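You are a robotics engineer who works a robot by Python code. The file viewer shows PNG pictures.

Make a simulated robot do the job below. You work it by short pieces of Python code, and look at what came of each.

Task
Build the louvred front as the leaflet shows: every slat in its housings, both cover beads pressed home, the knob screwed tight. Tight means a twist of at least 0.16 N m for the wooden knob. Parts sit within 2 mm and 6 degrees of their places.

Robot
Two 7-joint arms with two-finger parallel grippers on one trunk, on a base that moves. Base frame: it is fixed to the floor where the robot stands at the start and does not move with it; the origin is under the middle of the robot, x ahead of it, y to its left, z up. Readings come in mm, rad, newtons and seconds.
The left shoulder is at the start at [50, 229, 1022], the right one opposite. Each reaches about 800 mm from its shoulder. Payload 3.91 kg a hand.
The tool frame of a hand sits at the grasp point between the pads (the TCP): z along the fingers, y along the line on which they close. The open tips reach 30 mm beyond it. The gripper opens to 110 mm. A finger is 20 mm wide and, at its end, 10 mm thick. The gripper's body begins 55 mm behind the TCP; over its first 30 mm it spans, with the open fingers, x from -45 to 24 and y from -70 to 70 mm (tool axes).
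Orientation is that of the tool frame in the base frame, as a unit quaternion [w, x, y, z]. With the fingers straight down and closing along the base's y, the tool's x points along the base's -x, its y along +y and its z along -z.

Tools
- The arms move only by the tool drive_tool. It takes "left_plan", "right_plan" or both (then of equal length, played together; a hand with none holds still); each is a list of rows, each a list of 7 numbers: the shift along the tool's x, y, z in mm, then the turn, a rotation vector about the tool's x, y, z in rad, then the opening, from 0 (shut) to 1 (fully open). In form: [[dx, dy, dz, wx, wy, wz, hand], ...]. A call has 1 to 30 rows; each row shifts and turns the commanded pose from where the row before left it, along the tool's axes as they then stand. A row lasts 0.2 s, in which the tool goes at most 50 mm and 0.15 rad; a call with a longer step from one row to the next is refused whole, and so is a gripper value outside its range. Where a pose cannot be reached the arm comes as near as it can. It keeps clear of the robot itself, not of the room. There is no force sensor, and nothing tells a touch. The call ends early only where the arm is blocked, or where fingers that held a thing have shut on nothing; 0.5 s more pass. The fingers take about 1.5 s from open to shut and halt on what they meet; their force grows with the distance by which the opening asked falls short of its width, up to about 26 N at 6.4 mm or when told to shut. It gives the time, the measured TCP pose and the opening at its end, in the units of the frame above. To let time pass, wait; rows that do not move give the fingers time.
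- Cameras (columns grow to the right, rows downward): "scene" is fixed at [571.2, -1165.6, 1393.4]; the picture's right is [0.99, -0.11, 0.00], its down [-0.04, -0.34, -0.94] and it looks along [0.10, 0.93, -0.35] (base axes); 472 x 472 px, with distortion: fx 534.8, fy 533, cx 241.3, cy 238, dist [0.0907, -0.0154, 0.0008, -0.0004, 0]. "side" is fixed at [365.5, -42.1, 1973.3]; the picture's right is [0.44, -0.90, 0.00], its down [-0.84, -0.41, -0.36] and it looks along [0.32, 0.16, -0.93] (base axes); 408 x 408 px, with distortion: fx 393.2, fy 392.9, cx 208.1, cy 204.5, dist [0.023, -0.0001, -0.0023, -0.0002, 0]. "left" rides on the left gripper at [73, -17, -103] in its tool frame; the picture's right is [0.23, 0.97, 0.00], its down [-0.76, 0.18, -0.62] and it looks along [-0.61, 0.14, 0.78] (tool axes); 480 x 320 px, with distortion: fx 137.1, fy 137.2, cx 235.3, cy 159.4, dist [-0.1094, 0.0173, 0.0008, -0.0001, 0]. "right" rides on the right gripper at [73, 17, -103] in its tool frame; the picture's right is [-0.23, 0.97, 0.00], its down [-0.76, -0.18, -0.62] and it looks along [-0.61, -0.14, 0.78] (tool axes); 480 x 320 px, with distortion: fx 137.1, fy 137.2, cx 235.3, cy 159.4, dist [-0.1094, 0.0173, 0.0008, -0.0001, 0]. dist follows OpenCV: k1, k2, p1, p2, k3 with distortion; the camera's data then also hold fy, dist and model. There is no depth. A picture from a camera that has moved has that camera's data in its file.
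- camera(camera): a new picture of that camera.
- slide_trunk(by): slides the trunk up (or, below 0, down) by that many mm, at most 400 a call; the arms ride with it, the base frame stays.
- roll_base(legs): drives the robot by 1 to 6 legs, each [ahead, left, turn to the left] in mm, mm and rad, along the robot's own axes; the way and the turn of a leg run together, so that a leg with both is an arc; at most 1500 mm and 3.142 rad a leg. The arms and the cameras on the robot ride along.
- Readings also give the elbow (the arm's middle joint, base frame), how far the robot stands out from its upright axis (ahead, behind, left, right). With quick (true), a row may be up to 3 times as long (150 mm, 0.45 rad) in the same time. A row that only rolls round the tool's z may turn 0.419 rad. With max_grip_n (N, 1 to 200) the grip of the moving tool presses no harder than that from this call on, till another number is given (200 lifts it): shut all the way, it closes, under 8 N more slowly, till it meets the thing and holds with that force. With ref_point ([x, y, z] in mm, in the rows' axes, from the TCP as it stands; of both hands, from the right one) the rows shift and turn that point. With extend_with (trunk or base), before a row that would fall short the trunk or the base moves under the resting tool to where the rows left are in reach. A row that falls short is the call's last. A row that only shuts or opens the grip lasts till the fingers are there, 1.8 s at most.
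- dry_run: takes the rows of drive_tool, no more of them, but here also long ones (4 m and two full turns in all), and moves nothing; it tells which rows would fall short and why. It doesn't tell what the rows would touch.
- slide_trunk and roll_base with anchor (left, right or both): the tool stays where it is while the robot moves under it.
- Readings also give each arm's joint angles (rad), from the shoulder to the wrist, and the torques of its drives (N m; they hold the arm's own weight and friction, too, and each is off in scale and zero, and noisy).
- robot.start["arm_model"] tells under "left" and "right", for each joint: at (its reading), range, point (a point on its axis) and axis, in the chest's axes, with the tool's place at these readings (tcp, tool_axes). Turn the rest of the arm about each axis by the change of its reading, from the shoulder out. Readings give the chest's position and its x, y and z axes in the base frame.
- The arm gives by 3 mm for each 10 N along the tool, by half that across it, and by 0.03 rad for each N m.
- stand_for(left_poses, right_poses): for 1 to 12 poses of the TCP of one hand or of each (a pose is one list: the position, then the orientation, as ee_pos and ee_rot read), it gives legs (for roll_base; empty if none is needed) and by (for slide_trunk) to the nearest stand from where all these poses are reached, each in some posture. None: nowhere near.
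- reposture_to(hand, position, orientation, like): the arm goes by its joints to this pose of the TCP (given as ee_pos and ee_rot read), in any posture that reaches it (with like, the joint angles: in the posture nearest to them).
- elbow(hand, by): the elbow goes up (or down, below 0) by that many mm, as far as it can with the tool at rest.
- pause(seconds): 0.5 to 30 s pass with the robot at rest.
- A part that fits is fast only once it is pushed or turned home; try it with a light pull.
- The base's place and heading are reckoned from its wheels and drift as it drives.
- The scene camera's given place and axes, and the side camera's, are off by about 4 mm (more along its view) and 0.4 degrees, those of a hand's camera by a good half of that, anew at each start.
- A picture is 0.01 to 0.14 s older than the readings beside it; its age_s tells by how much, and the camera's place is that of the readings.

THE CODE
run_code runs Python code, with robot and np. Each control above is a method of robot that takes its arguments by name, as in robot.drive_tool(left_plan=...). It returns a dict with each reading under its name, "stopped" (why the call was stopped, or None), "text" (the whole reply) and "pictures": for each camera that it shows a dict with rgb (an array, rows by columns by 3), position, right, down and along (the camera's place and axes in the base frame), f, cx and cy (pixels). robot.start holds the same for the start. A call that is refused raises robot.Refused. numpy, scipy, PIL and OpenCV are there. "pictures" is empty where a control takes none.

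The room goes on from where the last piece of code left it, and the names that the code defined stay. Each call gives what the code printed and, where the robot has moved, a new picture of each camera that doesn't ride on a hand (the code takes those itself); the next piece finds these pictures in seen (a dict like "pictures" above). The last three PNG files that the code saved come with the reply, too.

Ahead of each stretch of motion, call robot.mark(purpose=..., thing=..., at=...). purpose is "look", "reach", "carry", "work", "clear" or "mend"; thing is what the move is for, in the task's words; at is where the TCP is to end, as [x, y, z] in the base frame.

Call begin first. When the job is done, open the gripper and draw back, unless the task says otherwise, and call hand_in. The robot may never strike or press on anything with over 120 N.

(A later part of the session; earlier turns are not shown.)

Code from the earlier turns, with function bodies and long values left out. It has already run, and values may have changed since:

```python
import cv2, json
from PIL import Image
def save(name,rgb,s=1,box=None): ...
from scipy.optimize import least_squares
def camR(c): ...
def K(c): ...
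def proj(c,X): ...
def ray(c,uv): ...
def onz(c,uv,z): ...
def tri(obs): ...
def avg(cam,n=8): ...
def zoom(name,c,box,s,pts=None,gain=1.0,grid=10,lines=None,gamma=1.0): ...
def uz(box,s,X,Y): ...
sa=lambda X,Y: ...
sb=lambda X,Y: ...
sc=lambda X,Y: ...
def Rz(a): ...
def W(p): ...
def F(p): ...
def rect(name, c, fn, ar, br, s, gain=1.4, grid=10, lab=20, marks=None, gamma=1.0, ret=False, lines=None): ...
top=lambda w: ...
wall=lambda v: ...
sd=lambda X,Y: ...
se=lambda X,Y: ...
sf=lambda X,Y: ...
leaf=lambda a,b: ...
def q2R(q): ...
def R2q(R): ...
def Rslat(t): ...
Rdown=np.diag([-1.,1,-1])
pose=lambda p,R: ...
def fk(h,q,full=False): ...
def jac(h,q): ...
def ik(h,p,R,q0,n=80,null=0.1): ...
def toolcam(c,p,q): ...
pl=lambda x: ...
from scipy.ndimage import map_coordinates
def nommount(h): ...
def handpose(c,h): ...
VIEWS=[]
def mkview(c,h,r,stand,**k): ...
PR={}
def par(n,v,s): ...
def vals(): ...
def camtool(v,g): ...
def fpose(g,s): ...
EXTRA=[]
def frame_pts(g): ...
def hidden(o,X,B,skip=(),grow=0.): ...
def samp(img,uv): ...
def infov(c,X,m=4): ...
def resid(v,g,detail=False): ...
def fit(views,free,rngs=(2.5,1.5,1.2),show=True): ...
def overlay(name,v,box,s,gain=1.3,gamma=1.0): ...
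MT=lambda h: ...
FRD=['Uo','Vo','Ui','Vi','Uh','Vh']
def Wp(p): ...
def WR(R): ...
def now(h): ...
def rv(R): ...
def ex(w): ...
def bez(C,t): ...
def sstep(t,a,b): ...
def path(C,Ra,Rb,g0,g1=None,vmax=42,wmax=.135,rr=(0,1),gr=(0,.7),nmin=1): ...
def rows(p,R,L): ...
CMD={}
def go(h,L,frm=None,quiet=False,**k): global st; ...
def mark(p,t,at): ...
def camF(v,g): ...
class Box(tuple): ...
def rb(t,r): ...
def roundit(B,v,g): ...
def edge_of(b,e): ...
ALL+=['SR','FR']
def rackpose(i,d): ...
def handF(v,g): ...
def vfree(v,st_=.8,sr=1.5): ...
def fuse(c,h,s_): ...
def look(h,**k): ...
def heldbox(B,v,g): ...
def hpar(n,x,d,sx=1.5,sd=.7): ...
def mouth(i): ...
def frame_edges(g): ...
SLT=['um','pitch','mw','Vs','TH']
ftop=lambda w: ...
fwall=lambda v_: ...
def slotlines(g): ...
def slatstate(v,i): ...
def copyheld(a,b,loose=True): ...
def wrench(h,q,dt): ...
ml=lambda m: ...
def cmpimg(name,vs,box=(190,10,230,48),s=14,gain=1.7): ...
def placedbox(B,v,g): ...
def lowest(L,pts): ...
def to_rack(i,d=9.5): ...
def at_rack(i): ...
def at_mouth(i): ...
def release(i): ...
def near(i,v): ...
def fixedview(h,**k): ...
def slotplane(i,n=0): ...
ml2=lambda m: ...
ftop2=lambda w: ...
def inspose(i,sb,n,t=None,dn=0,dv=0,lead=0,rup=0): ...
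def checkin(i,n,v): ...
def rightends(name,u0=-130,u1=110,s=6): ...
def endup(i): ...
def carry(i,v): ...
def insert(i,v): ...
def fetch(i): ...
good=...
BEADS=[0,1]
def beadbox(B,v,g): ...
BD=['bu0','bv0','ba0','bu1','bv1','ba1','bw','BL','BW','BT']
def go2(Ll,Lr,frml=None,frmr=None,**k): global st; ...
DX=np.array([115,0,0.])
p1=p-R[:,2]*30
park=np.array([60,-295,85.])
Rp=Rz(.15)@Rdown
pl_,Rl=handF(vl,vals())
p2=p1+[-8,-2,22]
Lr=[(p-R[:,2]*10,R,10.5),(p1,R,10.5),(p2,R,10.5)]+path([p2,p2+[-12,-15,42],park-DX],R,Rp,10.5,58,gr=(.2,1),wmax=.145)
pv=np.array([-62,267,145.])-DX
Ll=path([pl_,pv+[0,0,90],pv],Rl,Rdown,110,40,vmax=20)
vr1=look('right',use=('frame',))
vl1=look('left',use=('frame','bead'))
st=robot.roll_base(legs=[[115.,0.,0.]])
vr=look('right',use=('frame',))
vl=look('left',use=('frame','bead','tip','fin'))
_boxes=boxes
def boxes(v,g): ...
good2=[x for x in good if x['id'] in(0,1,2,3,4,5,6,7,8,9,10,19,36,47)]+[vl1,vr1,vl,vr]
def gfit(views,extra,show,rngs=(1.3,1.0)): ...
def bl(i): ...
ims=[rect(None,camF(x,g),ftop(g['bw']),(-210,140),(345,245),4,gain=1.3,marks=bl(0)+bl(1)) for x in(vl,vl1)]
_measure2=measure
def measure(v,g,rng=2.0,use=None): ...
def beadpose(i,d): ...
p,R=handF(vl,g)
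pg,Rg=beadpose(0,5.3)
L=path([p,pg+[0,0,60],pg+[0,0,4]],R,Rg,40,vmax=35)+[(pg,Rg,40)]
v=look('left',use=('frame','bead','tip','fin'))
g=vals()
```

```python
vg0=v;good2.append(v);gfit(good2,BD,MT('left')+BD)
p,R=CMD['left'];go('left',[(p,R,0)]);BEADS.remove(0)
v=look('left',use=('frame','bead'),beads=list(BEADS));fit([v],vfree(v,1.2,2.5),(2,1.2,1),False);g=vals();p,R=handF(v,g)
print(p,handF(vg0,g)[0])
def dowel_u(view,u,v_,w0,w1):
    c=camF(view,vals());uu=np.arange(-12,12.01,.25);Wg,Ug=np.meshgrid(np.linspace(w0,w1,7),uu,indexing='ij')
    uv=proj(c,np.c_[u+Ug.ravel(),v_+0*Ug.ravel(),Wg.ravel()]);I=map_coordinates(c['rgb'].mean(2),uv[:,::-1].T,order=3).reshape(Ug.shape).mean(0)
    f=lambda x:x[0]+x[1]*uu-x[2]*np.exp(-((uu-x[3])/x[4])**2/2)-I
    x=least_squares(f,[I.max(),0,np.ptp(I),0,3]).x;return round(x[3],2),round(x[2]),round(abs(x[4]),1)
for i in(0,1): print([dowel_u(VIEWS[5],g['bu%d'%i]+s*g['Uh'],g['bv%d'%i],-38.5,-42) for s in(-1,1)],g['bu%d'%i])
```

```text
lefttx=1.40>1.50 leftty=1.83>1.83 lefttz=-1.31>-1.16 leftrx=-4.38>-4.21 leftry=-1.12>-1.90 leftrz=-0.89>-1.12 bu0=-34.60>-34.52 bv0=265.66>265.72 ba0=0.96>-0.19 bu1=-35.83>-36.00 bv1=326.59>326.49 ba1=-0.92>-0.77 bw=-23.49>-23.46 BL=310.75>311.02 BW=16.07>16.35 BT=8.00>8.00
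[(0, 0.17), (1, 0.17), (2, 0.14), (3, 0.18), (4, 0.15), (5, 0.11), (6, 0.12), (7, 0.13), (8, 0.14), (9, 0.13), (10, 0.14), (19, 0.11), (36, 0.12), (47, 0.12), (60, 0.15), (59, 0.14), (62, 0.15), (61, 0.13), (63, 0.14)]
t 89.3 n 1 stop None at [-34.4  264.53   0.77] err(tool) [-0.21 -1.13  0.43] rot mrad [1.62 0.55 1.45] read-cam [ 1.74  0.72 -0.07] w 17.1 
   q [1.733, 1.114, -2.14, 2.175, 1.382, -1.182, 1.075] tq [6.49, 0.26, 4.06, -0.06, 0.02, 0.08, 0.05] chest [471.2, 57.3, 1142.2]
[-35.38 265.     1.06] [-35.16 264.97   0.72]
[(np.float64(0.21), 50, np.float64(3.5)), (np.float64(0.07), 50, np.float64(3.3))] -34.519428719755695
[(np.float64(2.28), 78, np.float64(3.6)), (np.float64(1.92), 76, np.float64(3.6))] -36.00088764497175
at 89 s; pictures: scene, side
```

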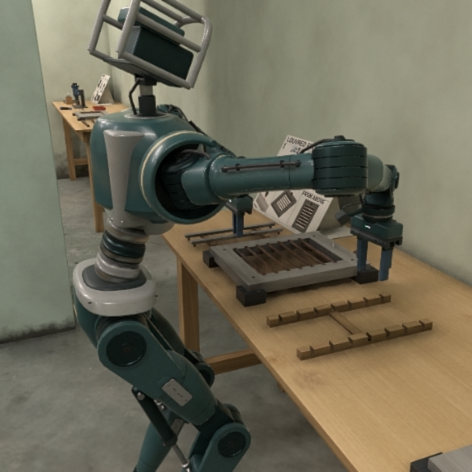

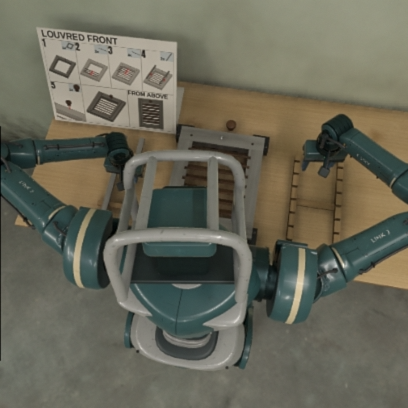

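```python
def bpar(n,p,R,u0):
    g=vals();o=(np.array([u0,p[1],g['bw']])-p)@R;hpar(n,o[0],30-o[2],.3,.4);par(n+'ry',1000*rv(R.T@Rdown)[1],2);par(n+'rx',0,5);print(n,o,PR[n+'ry'])
bpar('b0',(p+handF(vg0,g)[0])/2,R,-34.4);v['held']='b0';v['use']=('frame','bead','held');vg1=v
DL=12.
def bpose(n,side,h,du=0,dv=0,lead=0,yaw=0):
    """h: height of the bead's underside at its middle; lead: how much lower the near end is than the far one"""
    g=vals();Rb=Rz(yaw)@Rdown@ex([0,-lead/(2*g['Uh']),0]);Q=ex(np.array([0,g[n+'ry'],g[n+'rz']])/1000);R=Rb@Q.T
    b=np.array([0,g[n+'ty'],30-g[n+'tz']])+Q@[g[n+'tx'],0,g['BT']]
    return np.array([du,side*g['Vh']+dv,h])-R@b,R
def beadstate(v,side):
    g=vals();b=boxes(v,g)['held'];o=[b[0]+b[1]@[s*g['Uh'],0,4+DL]-[-s*g['Uh'],side*g['Vh'],0] for s in(1,-1)]
    print('dowel tips from holes (u,v,w): near',o[0],'far',o[1]);return o
def bcarry(n,side,v):
    p,R=handF(v,vals());pe,Re=bpose(n,side,DL+14);p1=p+[0,0,20]
    L=[(p+[0,0,7],R,0),(p1,R,0)]+path([p1,p1+[0,0,115],pe+[0,0,55],pe],R,Re,0)+[bpose(n,side,DL+h)+(0,) for h in(8,5)]
    print(lowest(L,[[0,0,45]]));d=robot.dry_run(left_plan=rows(p,R,L))['text'];assert d.startswith('every row'),d
    mark("carry",("first" if n=='b0' else "second")+" cover bead",bpose(n,side,0)[0]);go('left',L,frm=(p,R))
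def blook(n,side,free=True):
    v=look('left',use=('frame','held','tip','fin'),held=n,beads=list(BEADS))
    fit([v],vfree(v,1,2)+([n+'ty',n+'rz',n+'tz'] if free else []),(2.5,1.3,1));o=beadstate(v,side);p,R=handF(v,vals());print('cmd err',p-v['cmd'][0],1000*rv(v['cmd'][1].T@R));return v
bcarry('b0',-1,v);v=blook('b0',-1);overlay('a.png',v,(120,0,480,190),4)
vr2=look('right',use=('frame',),beads=list(BEADS));zoom('b.png',vr2['c'],(300,100,420,185),11,gain=1.5)
vc=fixedview('scene',beads=list(BEADS));g=vals()
rect('c.png',camF(vc,g),fwall(-g['Vh']),(-175,175),(45,-15),4,gain=1.5,marks=[(s*g['Uh'],w) for s in(-1,1) for w in(0,)])
```

```text
b0 [-0.87  0.04 24.35] [0.08006590746626949, 0.08006590746626949, 2.0]
[(-35, 264, -36), (-35, 264, -23), (-35, 263, -10), (-33, 245, 16), (-30, 211, 36), (-26, 172, 48), (-22, 133, 55), (-19, 92, 58), (-15, 52, 58), (-11, 12, 55), (-7, -27, 50), (-4, -66, 40), (-1, -94, 25), (0, -100, 13), (0, -100, 7), (0, -100, 4)]
t 93.1 n 16 stop None at [   1.99 -100.45   47.71] err(tool) [-2.86  0.07  1.63] rot mrad [-0.71  0.68  1.24] read-cam [ 1.05  1.89 -0.53] w 17.1 
   q [1.672, -0.07, -1.859, 1.501, 1.696, -1.285, 1.536] tq [9.58, 2.11, 4.75, -0.95, 0.05, 0.05, 0.08] chest [470.7, 56.9, 1141.2]
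v65tx=0.29(0.22) v65ty=-1.44(0.27) v65tz=-0.80(0.37) v65rx=-2.01(1.72) v65ry=-1.56(1.52) v65rz=-1.58(1.09) b0ty=0.49(0.18) b0rz=2.57(2.02) b0tz=5.85(0.38)
65 left 290 med 0.14 []
dowel tips from holes (u,v,w): near [2.51 0.66 2.64] far [ 2.51 -0.91  3.09]
cmd err [ 2.44 -0.53 -2.32] [ 1.77 -1.58  2.92]
at 93 s; pictures: scene, side, a.png, b.png, c.png
```

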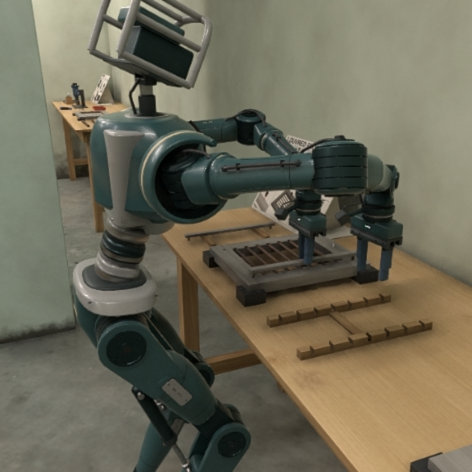

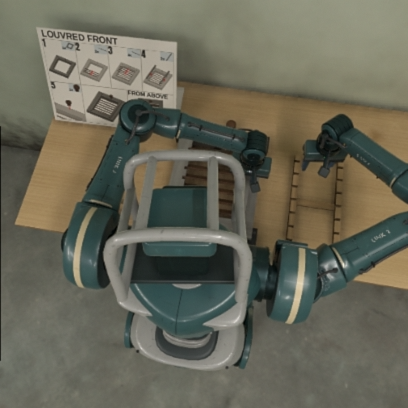

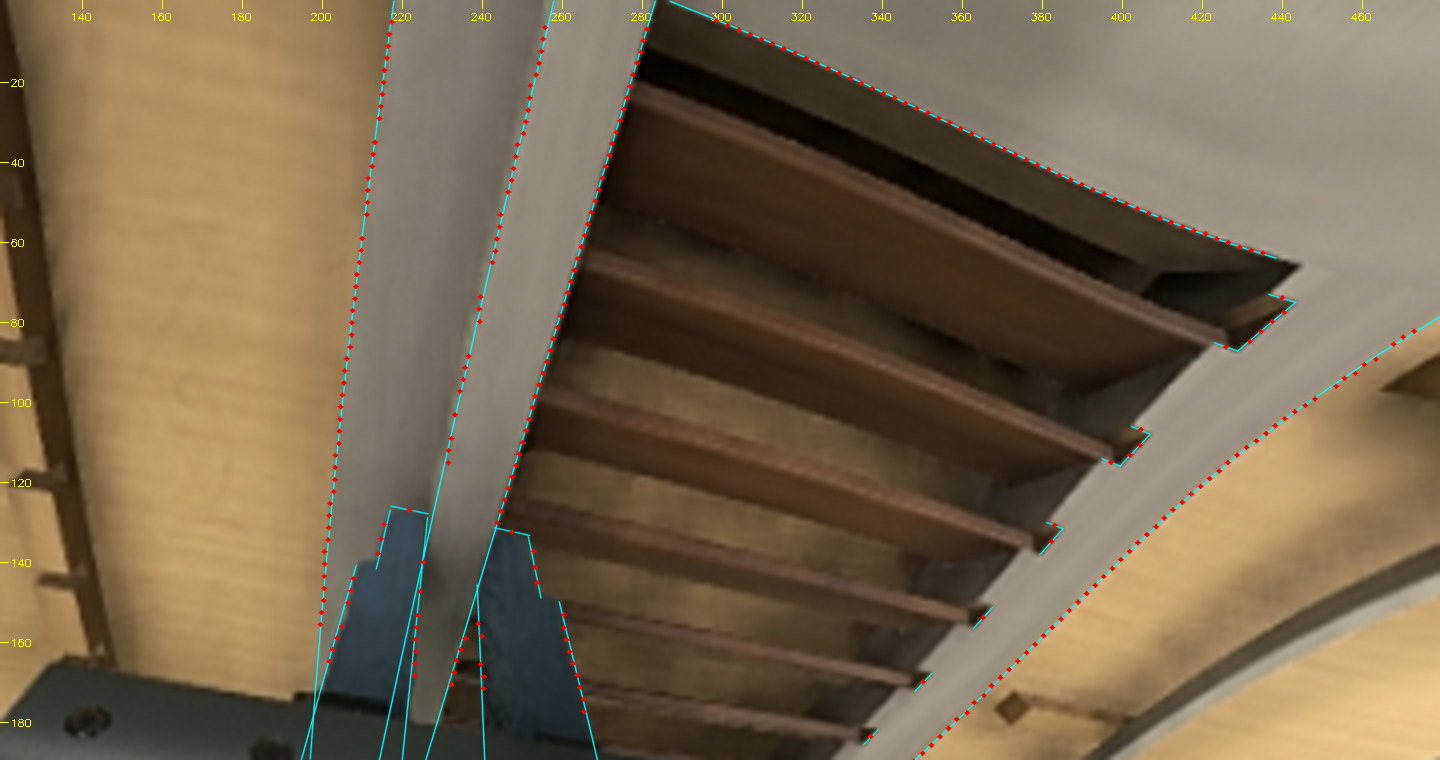

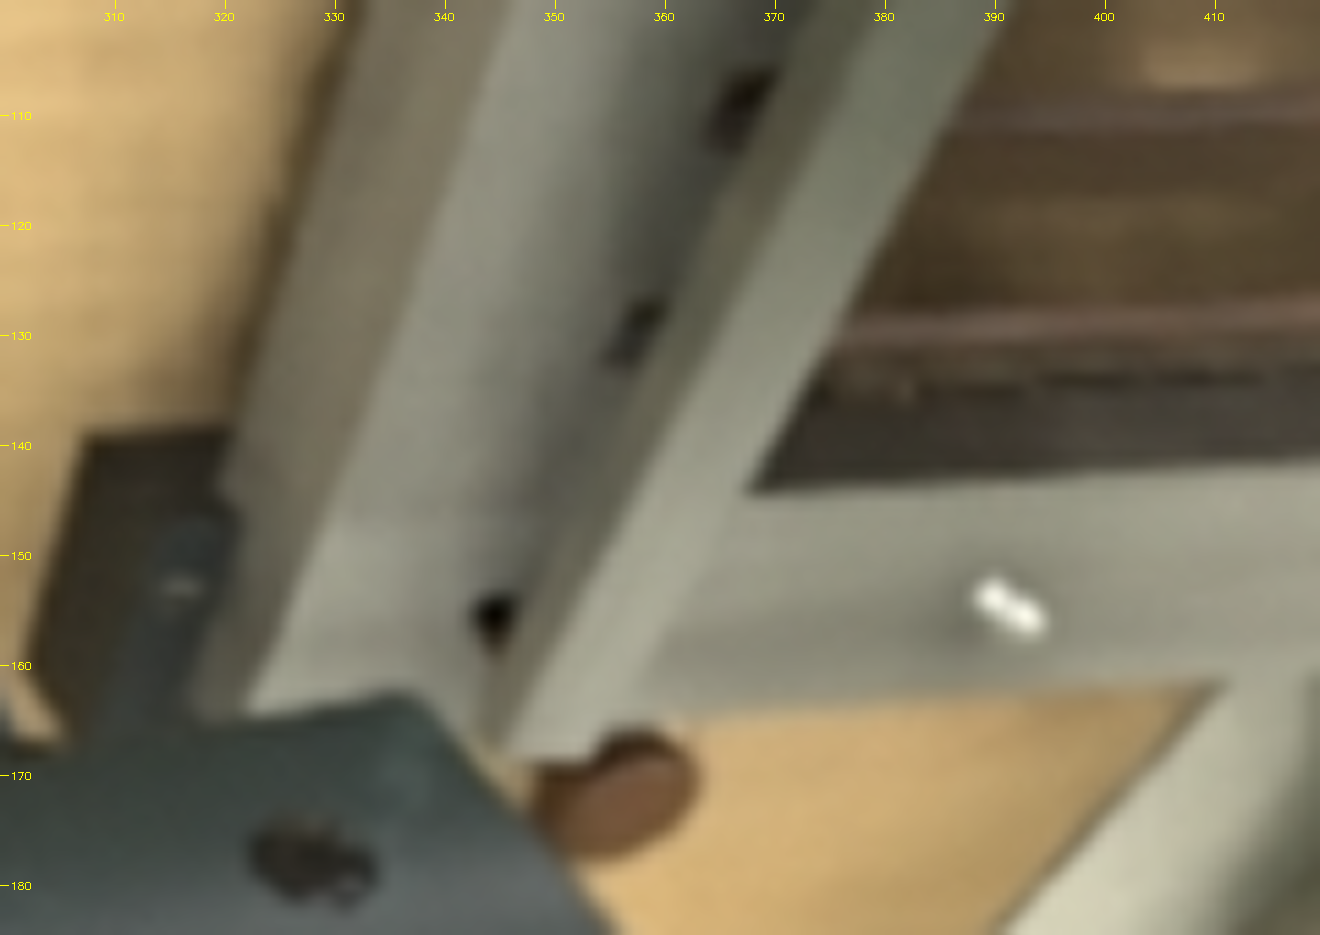

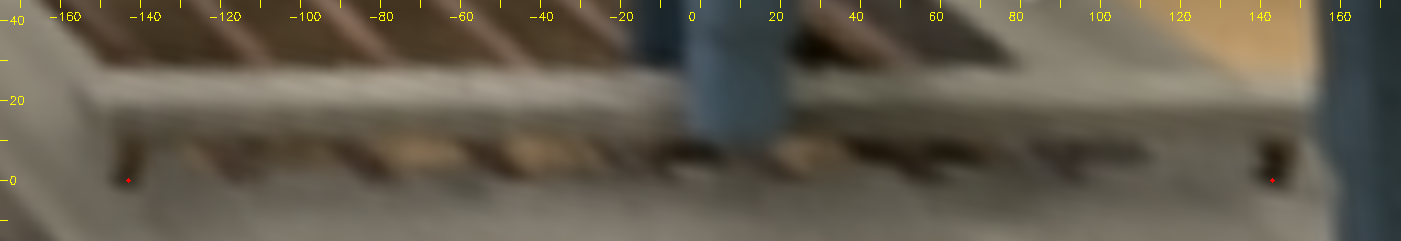

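```python
def beadbox(B,v,g):
    for i in v.get('beads',[0,1]):
        B['bead%d'%i]=rb((np.array([g['bu%d'%i],g['bv%d'%i],g['bw']-g['BT']/2]),Rz(g['ba%d'%i]/1000),np.array([g['BL'],g['BW'],g['BT']])/2),g['BR'])
    n=v.get('held')
    if n and n[0]=='b':
        p,R=handF(v.get('ref',v),g);Q=cv2.Rodrigues(np.array([g[n+'r'+a] for a in'xyz'])/1000)[0]
        c=np.array([0,g[n+'ty'],30-g[n+'tz']])+Q@[g[n+'tx'],0,g['BT']/2]
        B['held']=rb((p+R@c,R@Q,np.array([g['BL'],g['BW'],g['BT']])/2),g['BR'])
EXTRA[:]=[roundit,heldbox,placedbox,beadbox]
vr2.update(held='b0',ref=v,use=('frame','held'));m=np.ones((320,480),bool);m[:75]=False;vr2['mask']=m
par('BW',16.9,.25)
gfit(good2+[vg1,v,vr2],BD+['BR'],MT('left')+MT('b0')+['BW','BR','Vo','Vh','Uh','Ui']);beadstate(v,-1);g=vals()
overlay('b.png',vr2,(300,60,480,185),8)
print([dowel_u(vc,s*g['Uh'],-g['Vh'],5,8.5) for s in(-1,1)],[dowel_u(VIEWS[5],s*g['Uh'],-g['Vh'],-.5,.5) for s in(-1,1)])
def prof(view,w,us,v0,v1):
    c=camF(view,vals());vv=np.arange(v0,v1,.1);out=[]
    for u in us:
        U,V_=np.meshgrid(np.linspace(u-8,u+8,17),vv,indexing='ij');uv=proj(c,np.c_[U.ravel(),V_.ravel(),0*U.ravel()+w]);out.append(map_coordinates(c['rgb'].mean(2),uv[:,::-1].T,order=3).reshape(U.shape).mean(0))
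    return vv,out
wt=boxes(v,g)['held'][0][2]+4
rect('a.png',camF(v,g),ftop(wt),(-110,10),(-80,-125),12,gain=1.5,grid=5,lab=10,marks=[(u,-g['Vh']+s*8.5) for s in(-1,1) for u in range(-105,10,15)])
```

```text
lefttx=1.50>1.51 leftty=1.83>1.82 lefttz=-1.16>-1.09 leftrx=-4.21>-3.82 leftry=-1.90>-2.24 leftrz=-1.12>-1.45 b0tx=-0.87>-0.87 b0ty=0.49>0.36 b0tz=5.85>5.50 b0rx=0.00>-0.53 b0ry=0.08>0.79 b0rz=2.57>2.86 BW=16.90>16.74 BR=1.00>1.49 Vo=138.07>137.96 Vh=100.52>100.46 Uh=143.08>142.96 Ui=122.80>122.70
[(0, 0.15), (1, 0.17), (2, 0.14), (3, 0.2), (4, 0.15), (5, 0.11), (6, 0.12), (7, 0.13), (8, 0.14), (9, 0.13), (10, 0.14), (19, 0.11), (36, 0.12), (47, 0.12), (60, 0.15), (59, 0.15), (62, 0.13), (61, 0.13), (63, 0.13), (64, 0.11), (65, 0.14), (66, 0.11)]
dowel tips from holes (u,v,w): near [2.5  0.68 2.25] far [ 2.49 -1.08  2.21]
[(np.float64(0.91), 26, np.float64(3.1)), (np.float64(0.87), 47, np.float64(3.4))] [(np.float64(-0.3), 53, np.float64(2.7)), (np.float64(0.19), 49, np.float64(3.4))]
at 93 s; pictures: b.png, a.png
```

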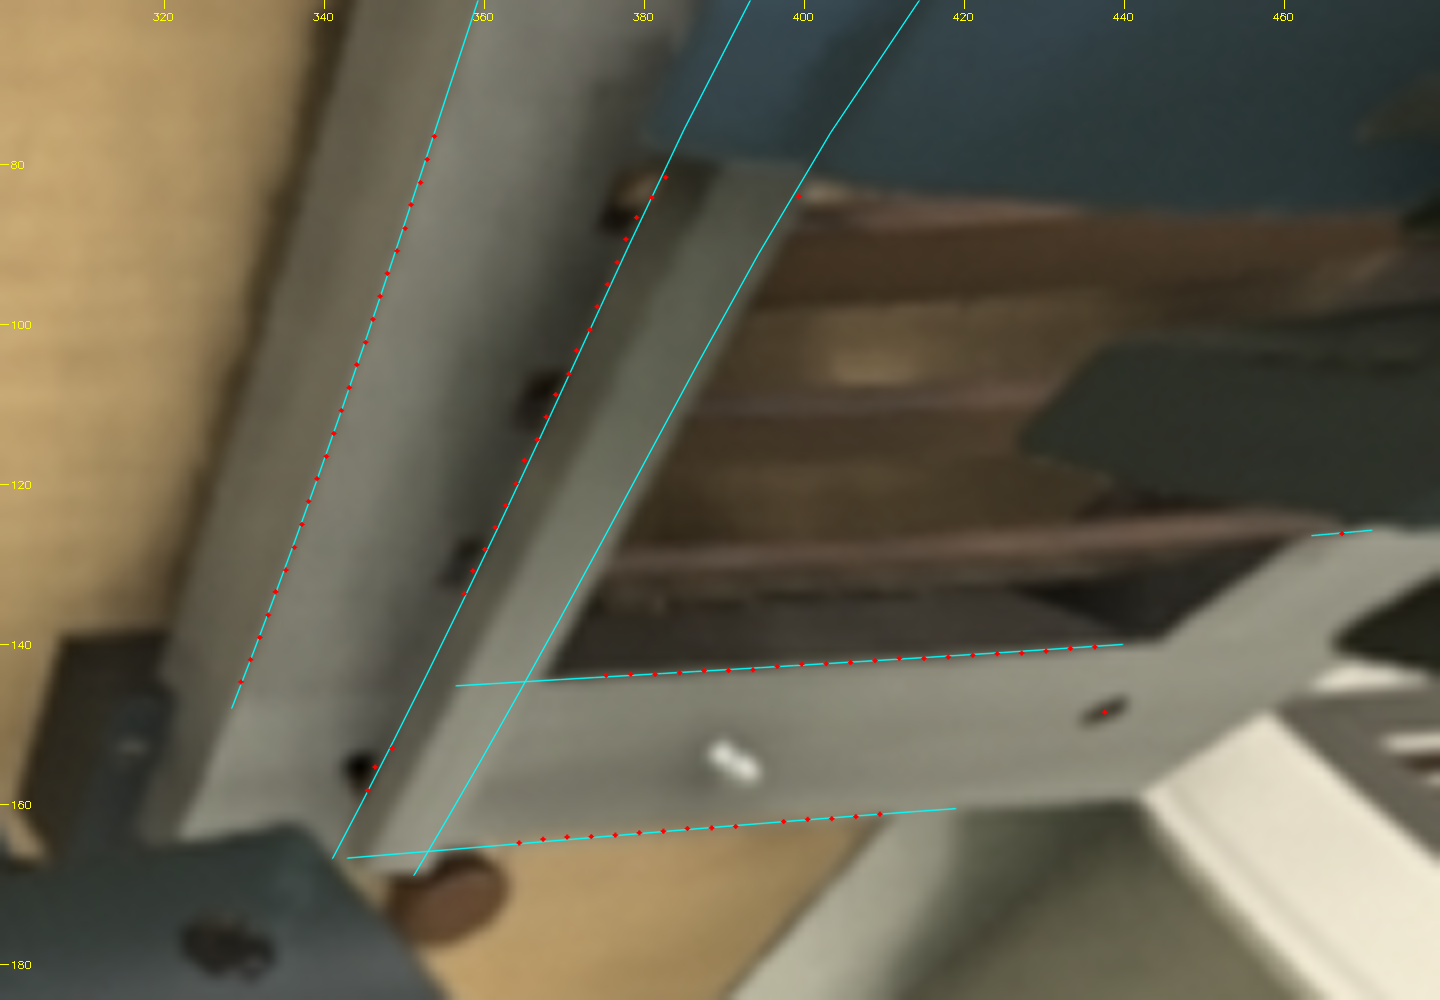

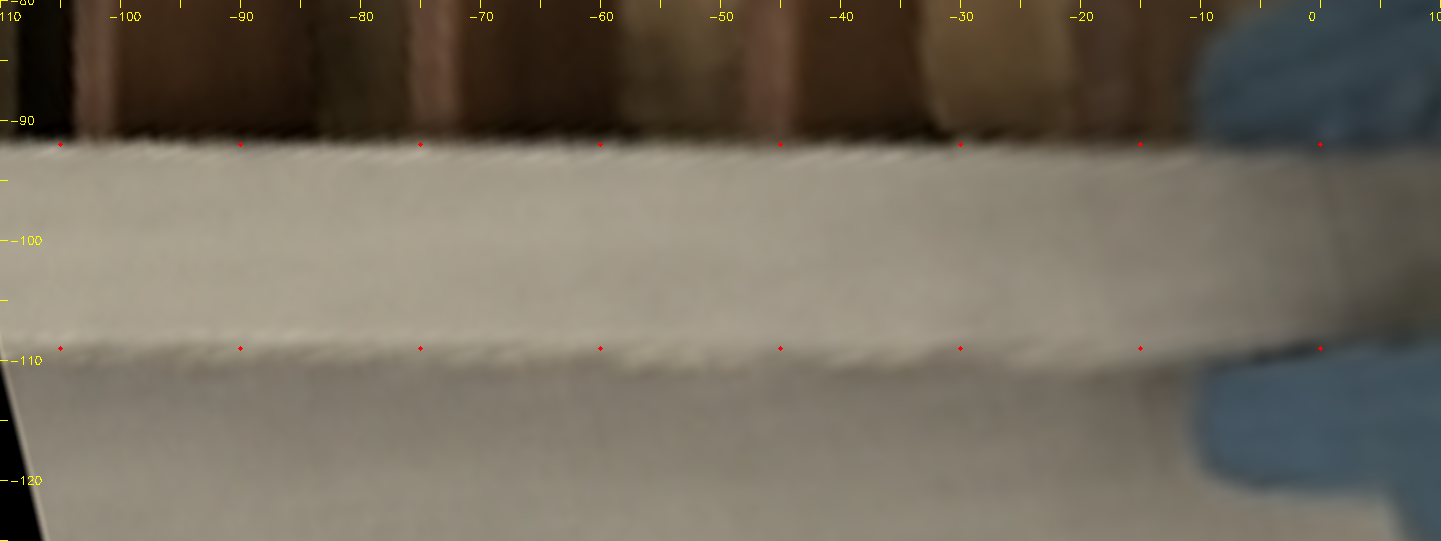

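```python
par('BT',9.3,.7);par('BR',.4,.3);par('BW',17.5,.4);par('bw',-22.5,1.5);par('b0tz',6.5,1)
fit([vg1,v,vr2],['BT','BW','b0tz','b0ty','b0rz','b0ry'],(2,1.5),False)
gfit(good2+[vg1,v,vr2],BD+['BR'],MT('b0')+BD+['BR']);par('b0tx',PR['b0tx'][0]+.35,.3);beadstate(v,-1);g=vals()
overlay('b.png',vr2,(300,60,480,185),6)
p,R=handF(v,g);pe,Re=bpose('b0',-1,DL+1.2)
go('left',[(p+(pe-p)*[.9,.9,.2],Re,0),(pe,Re,0)],frm=(p,R));vh=v;v=blook('b0',-1,False)
vc=fixedview('scene',beads=list(BEADS));g=vals();print([dowel_u(vc,s*g['Uh'],-g['Vh'],4,7.5) for s in(-1,1)])
def beadside(name,side):
    g=vals();vc=fixedview('scene',beads=list(BEADS));return rect(name,camF(vc,g),fwall(side*g['Vh']),(-175,175),(45,-15),4,gain=1.5,marks=[(s*g['Uh'],0) for s in(-1,1)])
beadside('c.png',-1)
```

```text
b0tx=-0.87>-0.87 b0ty=0.11>0.25 b0tz=7.39>6.84 b0rx=-0.53>-1.12 b0ry=-0.52>-0.02 b0rz=-0.25>1.71 bu0=-34.25>-34.55 bv0=265.50>265.53 ba0=-0.45>-0.72 bu1=-35.73>-35.71 bv1=326.23>326.53 ba1=-1.91>0.70 bw=-22.50>-23.97 BL=311.41>310.58 BW=16.87>16.45 BT=10.18>9.24 BR=0.40>0.59
[(0, 0.16), (1, 0.18), (2, 0.15), (3, 0.21), (4, 0.16), (5, 0.11), (6, 0.12), (7, 0.13), (8, 0.14), (9, 0.13), (10, 0.14), (19, 0.11), (36, 0.12), (47, 0.12), (60, 0.16), (59, 0.15), (62, 0.18), (61, 0.13), (63, 0.14), (64, 0.12), (65, 0.13), (66, 0.12)]
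dowel tips from holes (u,v,w): near [2.18 0.39 3.19] far [ 2.18 -0.86  3.48]
t 93.9 n 2 stop None at [  -0.28 -101.17   46.82] err(tool) [-0.23 -0.45 -1.23] rot mrad [-1.05  1.17 -5.61] read-cam [ 0.72  1.18 -0.37] w 17.1 
   q [1.67, -0.072, -1.861, 1.506, 1.693, -1.281, 1.552] tq [9.03, 1.47, 4.79, -1.29, -0.06, 0.06, 0.09] chest [470.7, 56.9, 1141.2]
v68tx=0.75(0.21) v68ty=0.26(0.26) v68tz=-0.42(0.37) v68rx=-0.92(1.72) v68ry=-1.69(1.53) v68rz=-1.22(1.04)
68 left 287 med 0.12 []
dowel tips from holes (u,v,w): near [ 0.44 -0.43  2.21] far [0.44 0.84 2.61]
cmd err [0.38 0.25 0.59] [ 1.63 -1.41 -4.44]
[(np.float64(-0.33), 28, np.float64(3.1)), (np.float64(-2.44), 51, np.float64(3.3))]
at 94 s; pictures: scene, side, b.png, c.png
```

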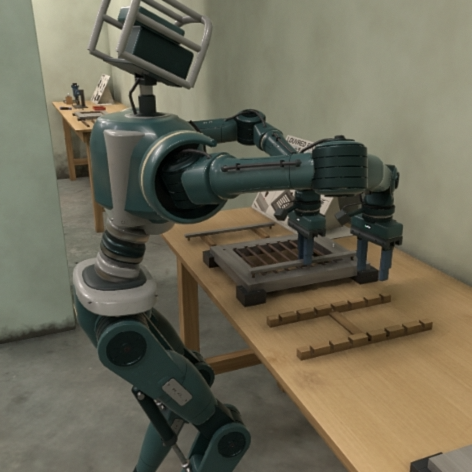

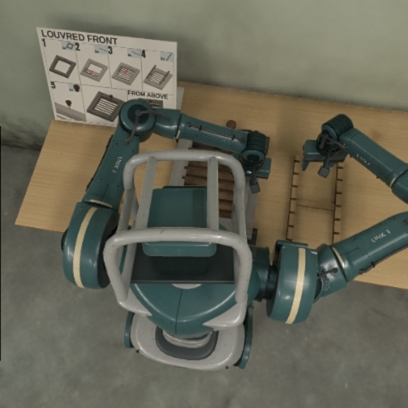

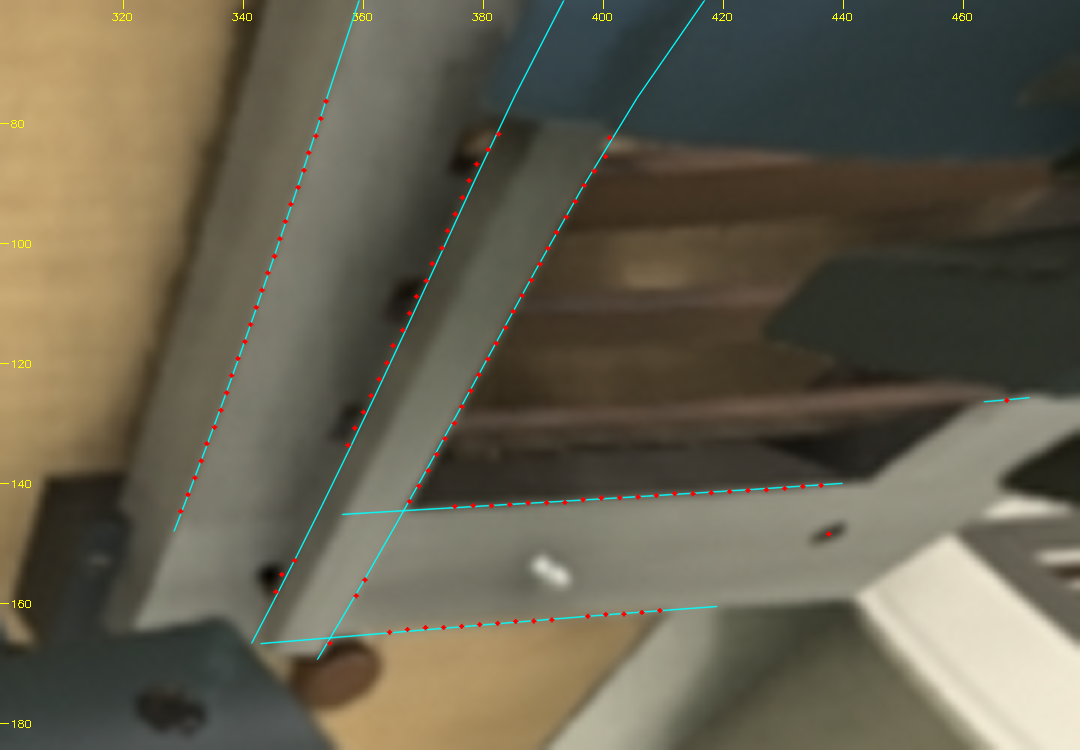

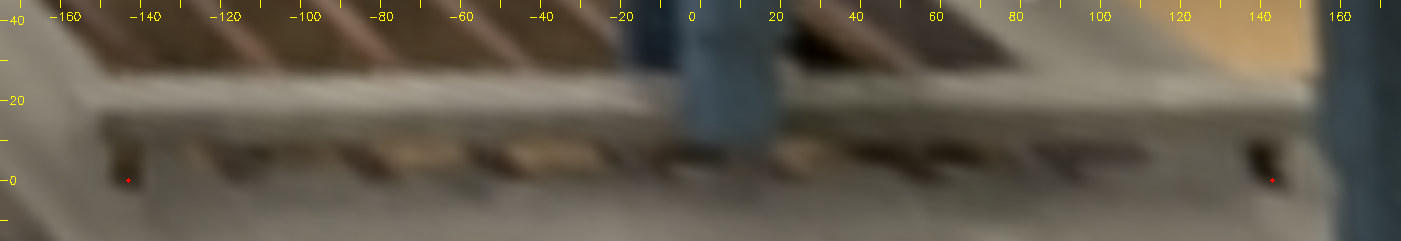

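```python
def beadstate(v,side):
    g=vals();b=boxes(v,g)['held'];o=[b[0]+b[1]@[s*g['Uh'],0,g['BT']/2]-[-s*g['Uh'],side*g['Vh'],0] for s in(1,-1)]
    print('underside at dowels from holes (u,v,w): near',o[0],'far',o[1]);return o
def rview(v,n):
    x=look('right',use=('frame',),beads=list(BEADS),held=n,ref=v,mask=m);fit([x],vfree(x,.6,1.3),(1.5,1),False);return x
vr3=rview(v,'b0');g=vals();ims=[]
th_=np.linspace(0,2*np.pi,30);circ=lambda c,r:c+np.c_[r*np.cos(th_),r*np.sin(th_),0*th_]
for x in(vr,vr2,vr3):
    c=camF(x,g);L=[proj(c,circ(np.array([g['Uh'],-g['Vh'],0]),4))]
    if x['held']:
        b=boxes(x,g)['held'];L+=[proj(c,circ(b[0]+b[1]@[-g['Uh'],0,g['BT']/2+11],3))]+[proj(c,[b[0]+b[1]@(np.array(q)*b[2]) for q in([-.7,1,-1],[-1,1,-1],[-1,-1,-1],[-.7,-1,-1],[-.7,-1,1],[-1,-1,1],[-1,-1,-1])])]
    zoom('t.png',c,(334,143,364,175),16,gain=1.6,lines=L,grid=0);a=np.array(Image.open('t.png'));zoom('t.png',c,(334,143,364,175),16,gain=1.6,grid=0);ims.append(np.vstack([a,np.array(Image.open('t.png'))]))
Image.fromarray(np.hstack(ims)).save('a.png')
ims=[]
for x in(VIEWS[5],VIEWS[67],vc):
    ims.append(np.hstack([cv2.resize(np.clip(x['c']['rgb'][b[1]:b[3],b[0]:b[2]]*1.7,0,255).astype(np.uint8),None,fx=22,fy=22,interpolation=cv2.INTER_NEAREST) for b in((243,266,263,280),(342,249,362,263))]))
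Image.fromarray(np.vstack(ims)).save('b.png')
import os;os.remove('t.png')
```

```text
at 94 s; pictures: a.png, b.png
```

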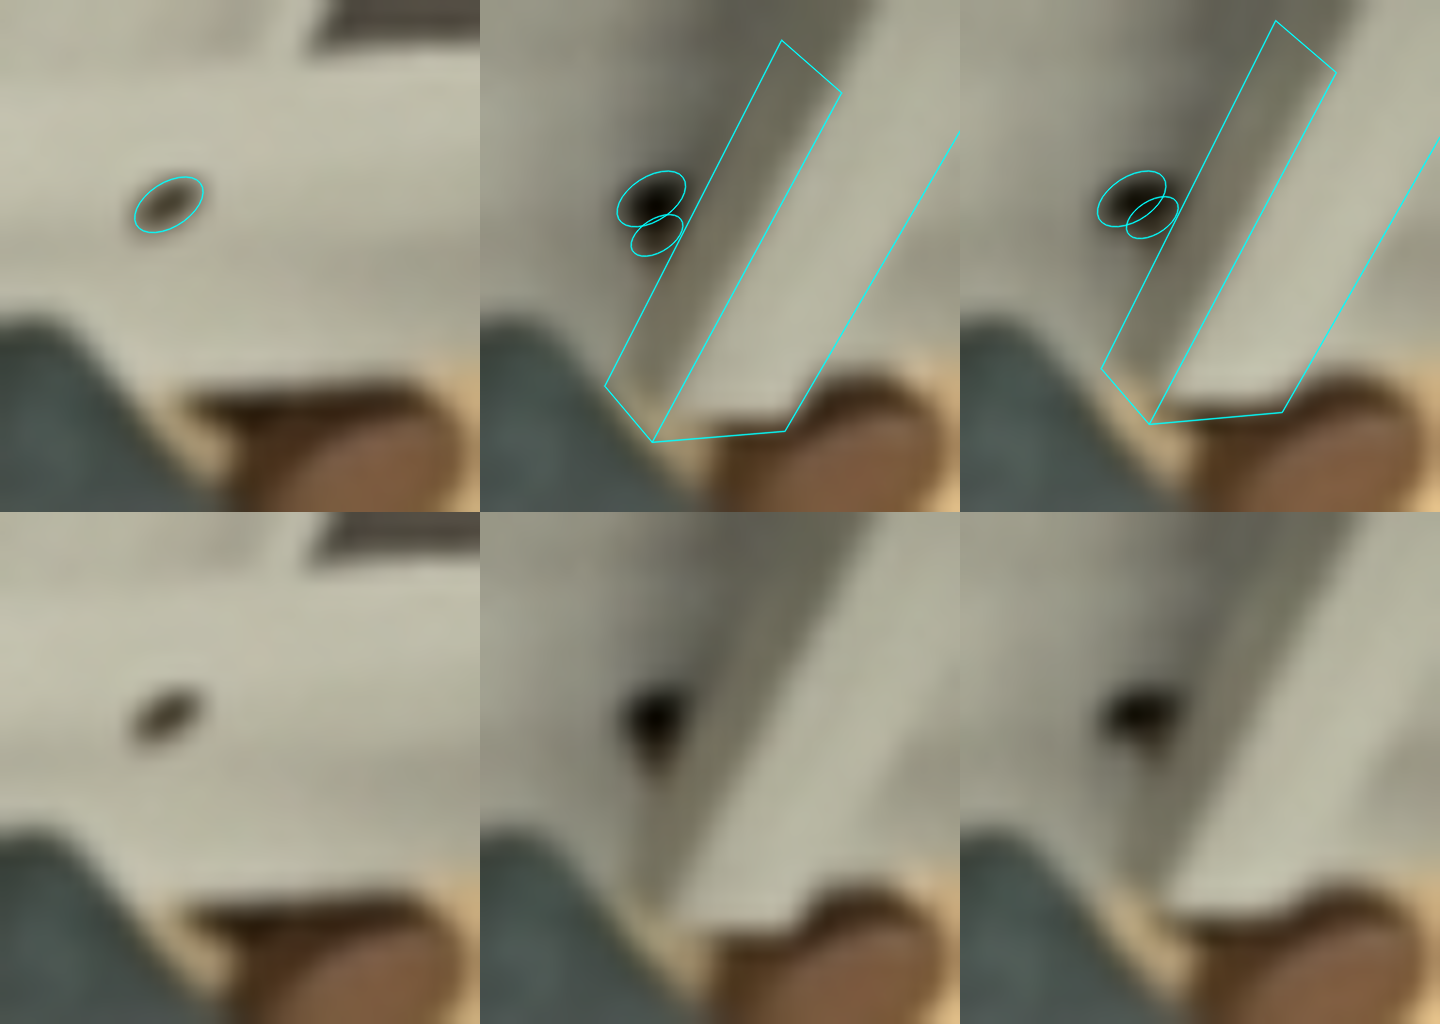

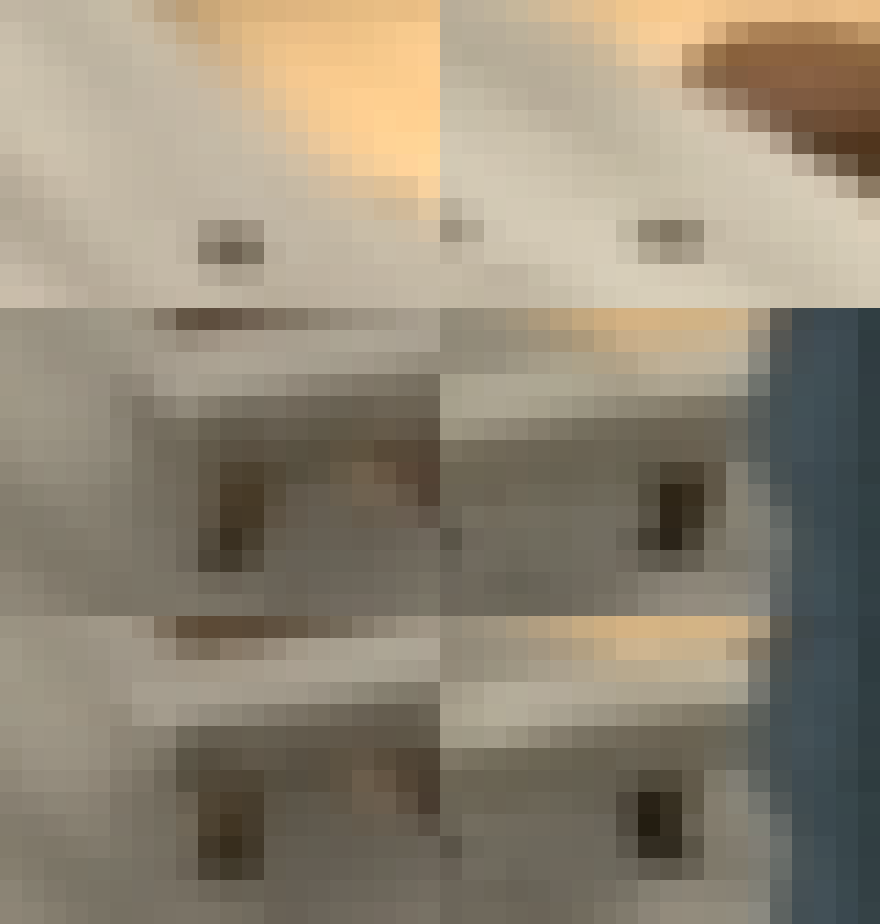

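```python
par('b0tx',PR['b0tx'][0]+.8,.3);PR['b0rz'][0]-=1.7;PR['b0ty'][0]+=.1
beadstate(v,-1);p,R=handF(v,vals())
go('left',[bpose('b0',-1,h)+(0,) for h in(13,12.3)],frm=(p,R));v=blook('b0',-1,False)
vc=fixedview('scene',beads=list(BEADS));g=vals();print([dowel_u(vc,s*g['Uh'],-g['Vh'],3.5,6.5) for s in(-1,1)])
o=beadstate(v,-1)
if max(np.hypot(*x[:2]) for x in o)<.8:
    p,R=CMD['left'];v0=v;go('left',[(p-[0,0,d],R,0) for d in(1.5,3.5,5.5)]);v=blook('b0',-1,False);print(wrench('left',v['q'],np.array(v['tq'])-np.array(v0['tq']))[0])
beadside('c.png',-1)
```

```text
underside at dowels from holes (u,v,w): near [-0.37 -0.57 13.59] far [-0.38  1.19 13.99]
t 94.6 n 2 stop None at [  -0.96 -100.92   45.47] err(tool) [ 1.24 -0.09 -0.78] rot mrad [-6.94 -3.59  2.83] read-cam [-0.6   0.31  0.49] w 17.1 
   q [1.669, -0.079, -1.864, 1.501, 1.691, -1.286, 1.545] tq [9.07, 1.69, 4.72, -1.29, -0.02, 0.21, 0.08] chest [470.7, 56.9, 1141.2]
v72tx=0.27(0.21) v72ty=-0.11(0.26) v72tz=-0.28(0.38) v72rx=-0.63(1.72) v72ry=-1.39(1.53) v72rz=-0.46(1.04)
72 left 286 med 0.12 []
underside at dowels from holes (u,v,w): near [-0.82  0.37 11.56] far [-0.83 -0.48 13.08]
cmd err [-1.   -0.27  0.02] [-6.45 -5.31  2.94]
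[(np.float64(-1.04), 28, np.float64(2.9)), (np.float64(-1.65), 45, np.float64(3.8))]
underside at dowels from holes (u,v,w): near [-0.82  0.37 11.56] far [-0.83 -0.48 13.08]
at 95 s; pictures: scene, side, c.png
```

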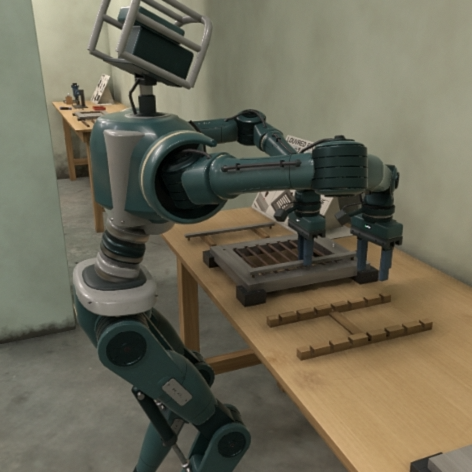

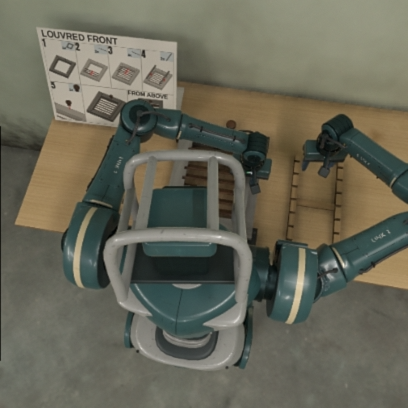

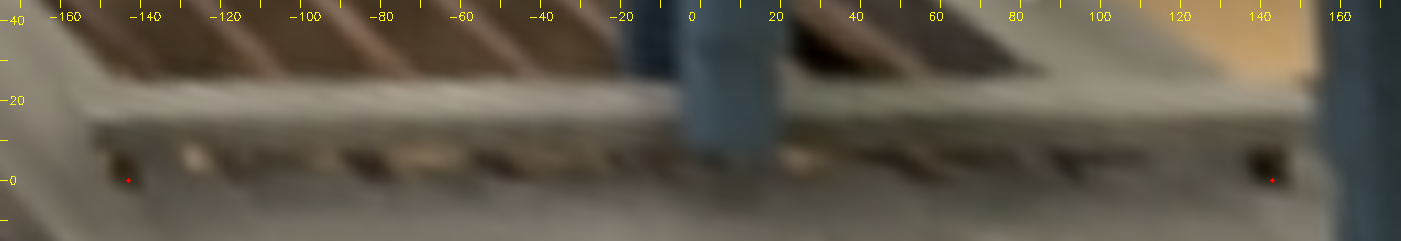

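```python
p,R=CMD['left'];v0=v
go('left',[(p+[a,0,-d],R,0) for a,d in((.85,.3),(.95,1.5),(.95,3.5),(.95,5.5))]);v=blook('b0',-1,False);print(wrench('left',v['q'],np.array(v['tq'])-np.array(v0['tq']))[0])
beadside('c.png',-1);cmpimg('a.png',[v0,v],(180,0,320,185),s=5,gain=1.4)
x=rview(v,'b0');x['use']=('frame','held');measure(x,vals(),1.5);overlay('b.png',x,(300,60,420,185),7)
```

```text
t 95.7 n 4 stop None at [   0.99 -101.92   38.23] err(tool) [ 0.24 -1.11  0.96] rot mrad [-6.22 -3.21  1.98] read-cam [ 0.48  1.8  -1.25] w 17.1 
   q [1.658, -0.079, -1.873, 1.496, 1.682, -1.278, 1.543] tq [9.02, 1.18, 4.65, -1.02, -0.03, 0.12, 0.05] chest [470.7, 56.9, 1141.2]
v75tx=0.13(0.21) v75ty=0.23(0.25) v75tz=0.66(0.37) v75rx=-0.51(1.71) v75ry=-1.42(1.51) v75rz=-1.61(1.08)
75 left 286 med 0.15 []
underside at dowels from holes (u,v,w): near [0.29 0.77 6.42] far [0.29 0.15 7.5 ]
cmd err [-0.78  0.25  0.16] [-6.06 -3.79  2.17]
[-0.72  0.66 -0.14  0.22  0.14 -0.03]
at 96 s; pictures: scene, side, c.png, a.png, b.png
```

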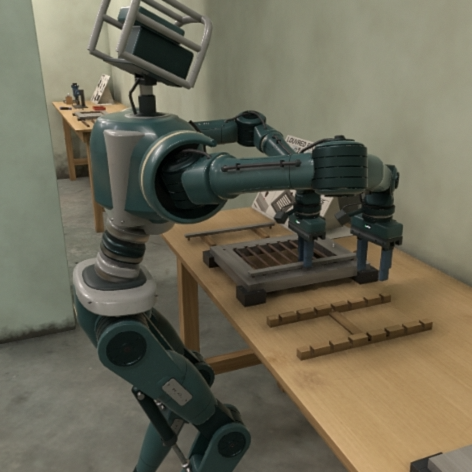

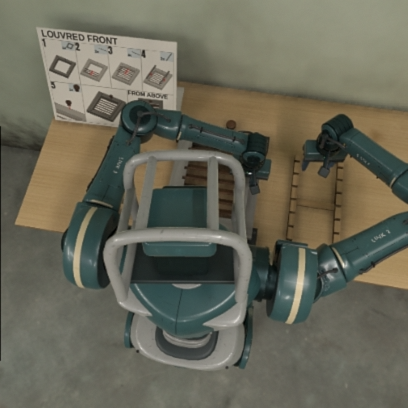

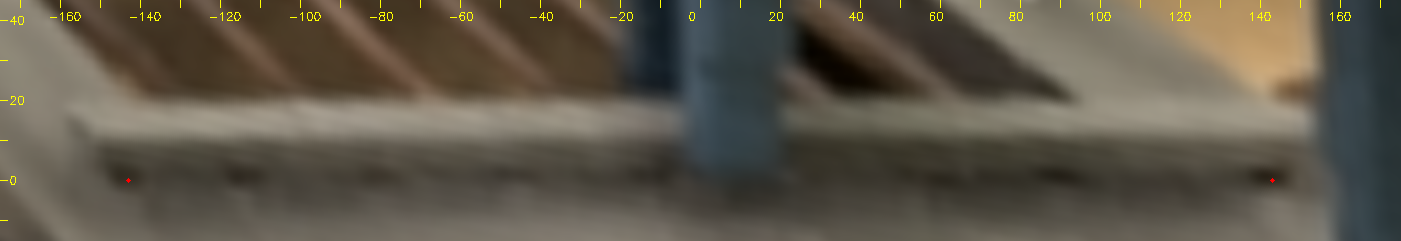

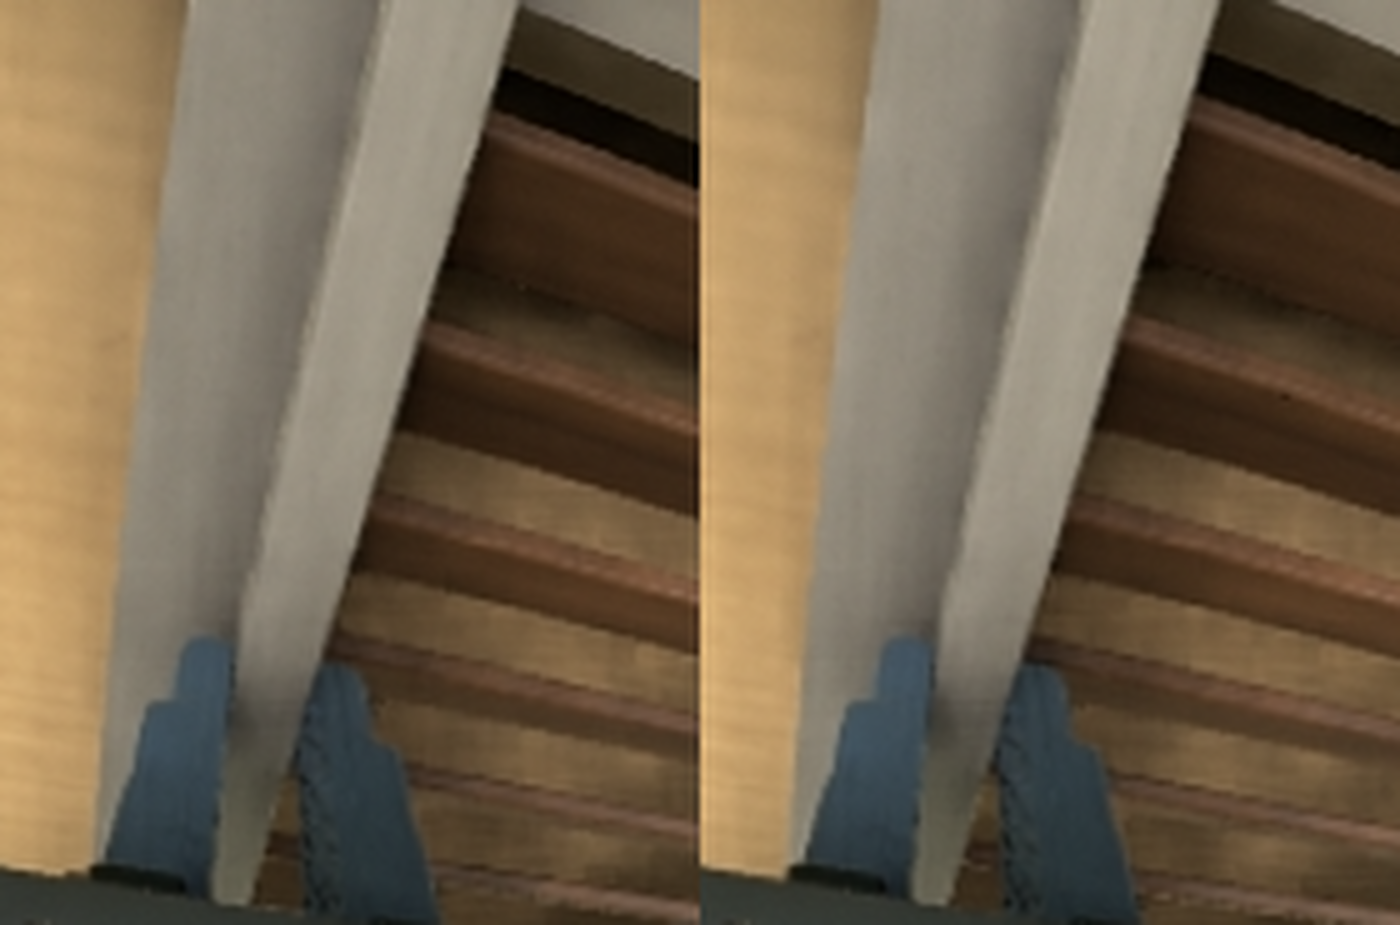

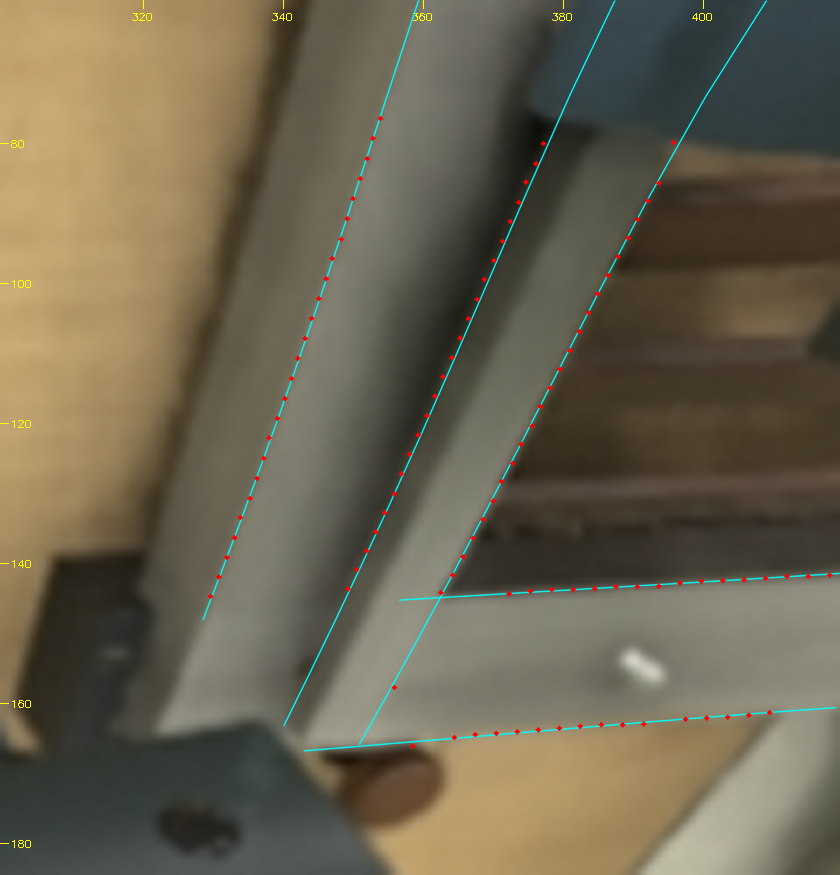

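```python
p,R=CMD['left'];v0=v;pc0=p.copy()
mark("work","first cover bead",bpose('b0',-1,0)[0])
go('left',[(p+[0,-.3,-d],R,0) for d in(3,6,9,11.5,13)]);v=blook('b0',-1,False);print(wrench('left',v['q'],np.array(v['tq'])-np.array(v0['tq']))[0])
beadside('c.png',-1)
x=rview(v,'b0');x['use']=('frame','held');measure(x,vals(),1.5);overlay('b.png',x,(300,60,420,185),7)
```

```text
t 96.8 n 5 stop None at [   0.63 -100.98   34.45] err(tool) [ 0.58  0.18 -8.26] rot mrad [-4.22 -2.63  1.69] read-cam [-0.05  0.7  -0.43] w 17.1 
   q [1.644, -0.08, -1.876, 1.487, 1.672, -1.271, 1.539] tq [5.57, 0.47, 1.45, -1.08, -0.54, 0.83, 0.02] chest [469.8, 58.9, 1142.3]
v78tx=-0.27(0.20) v78ty=-0.57(0.23) v78tz=-1.13(0.35) v78rx=-1.96(1.69) v78ry=-1.15(1.44) v78rz=-1.34(1.01)
78 left 292 med 0.14 []
underside at dowels from holes (u,v,w): near [0.27 0.51 0.5 ] far [ 0.26 -0.11  1.79]
cmd err [-0.83  0.44  7.35] [-1.39 -4.5   2.17]
[  1.19   2.28 -12.89  -0.25   0.33  -0.03]
at 97 s; pictures: scene, side, c.png, b.png
```

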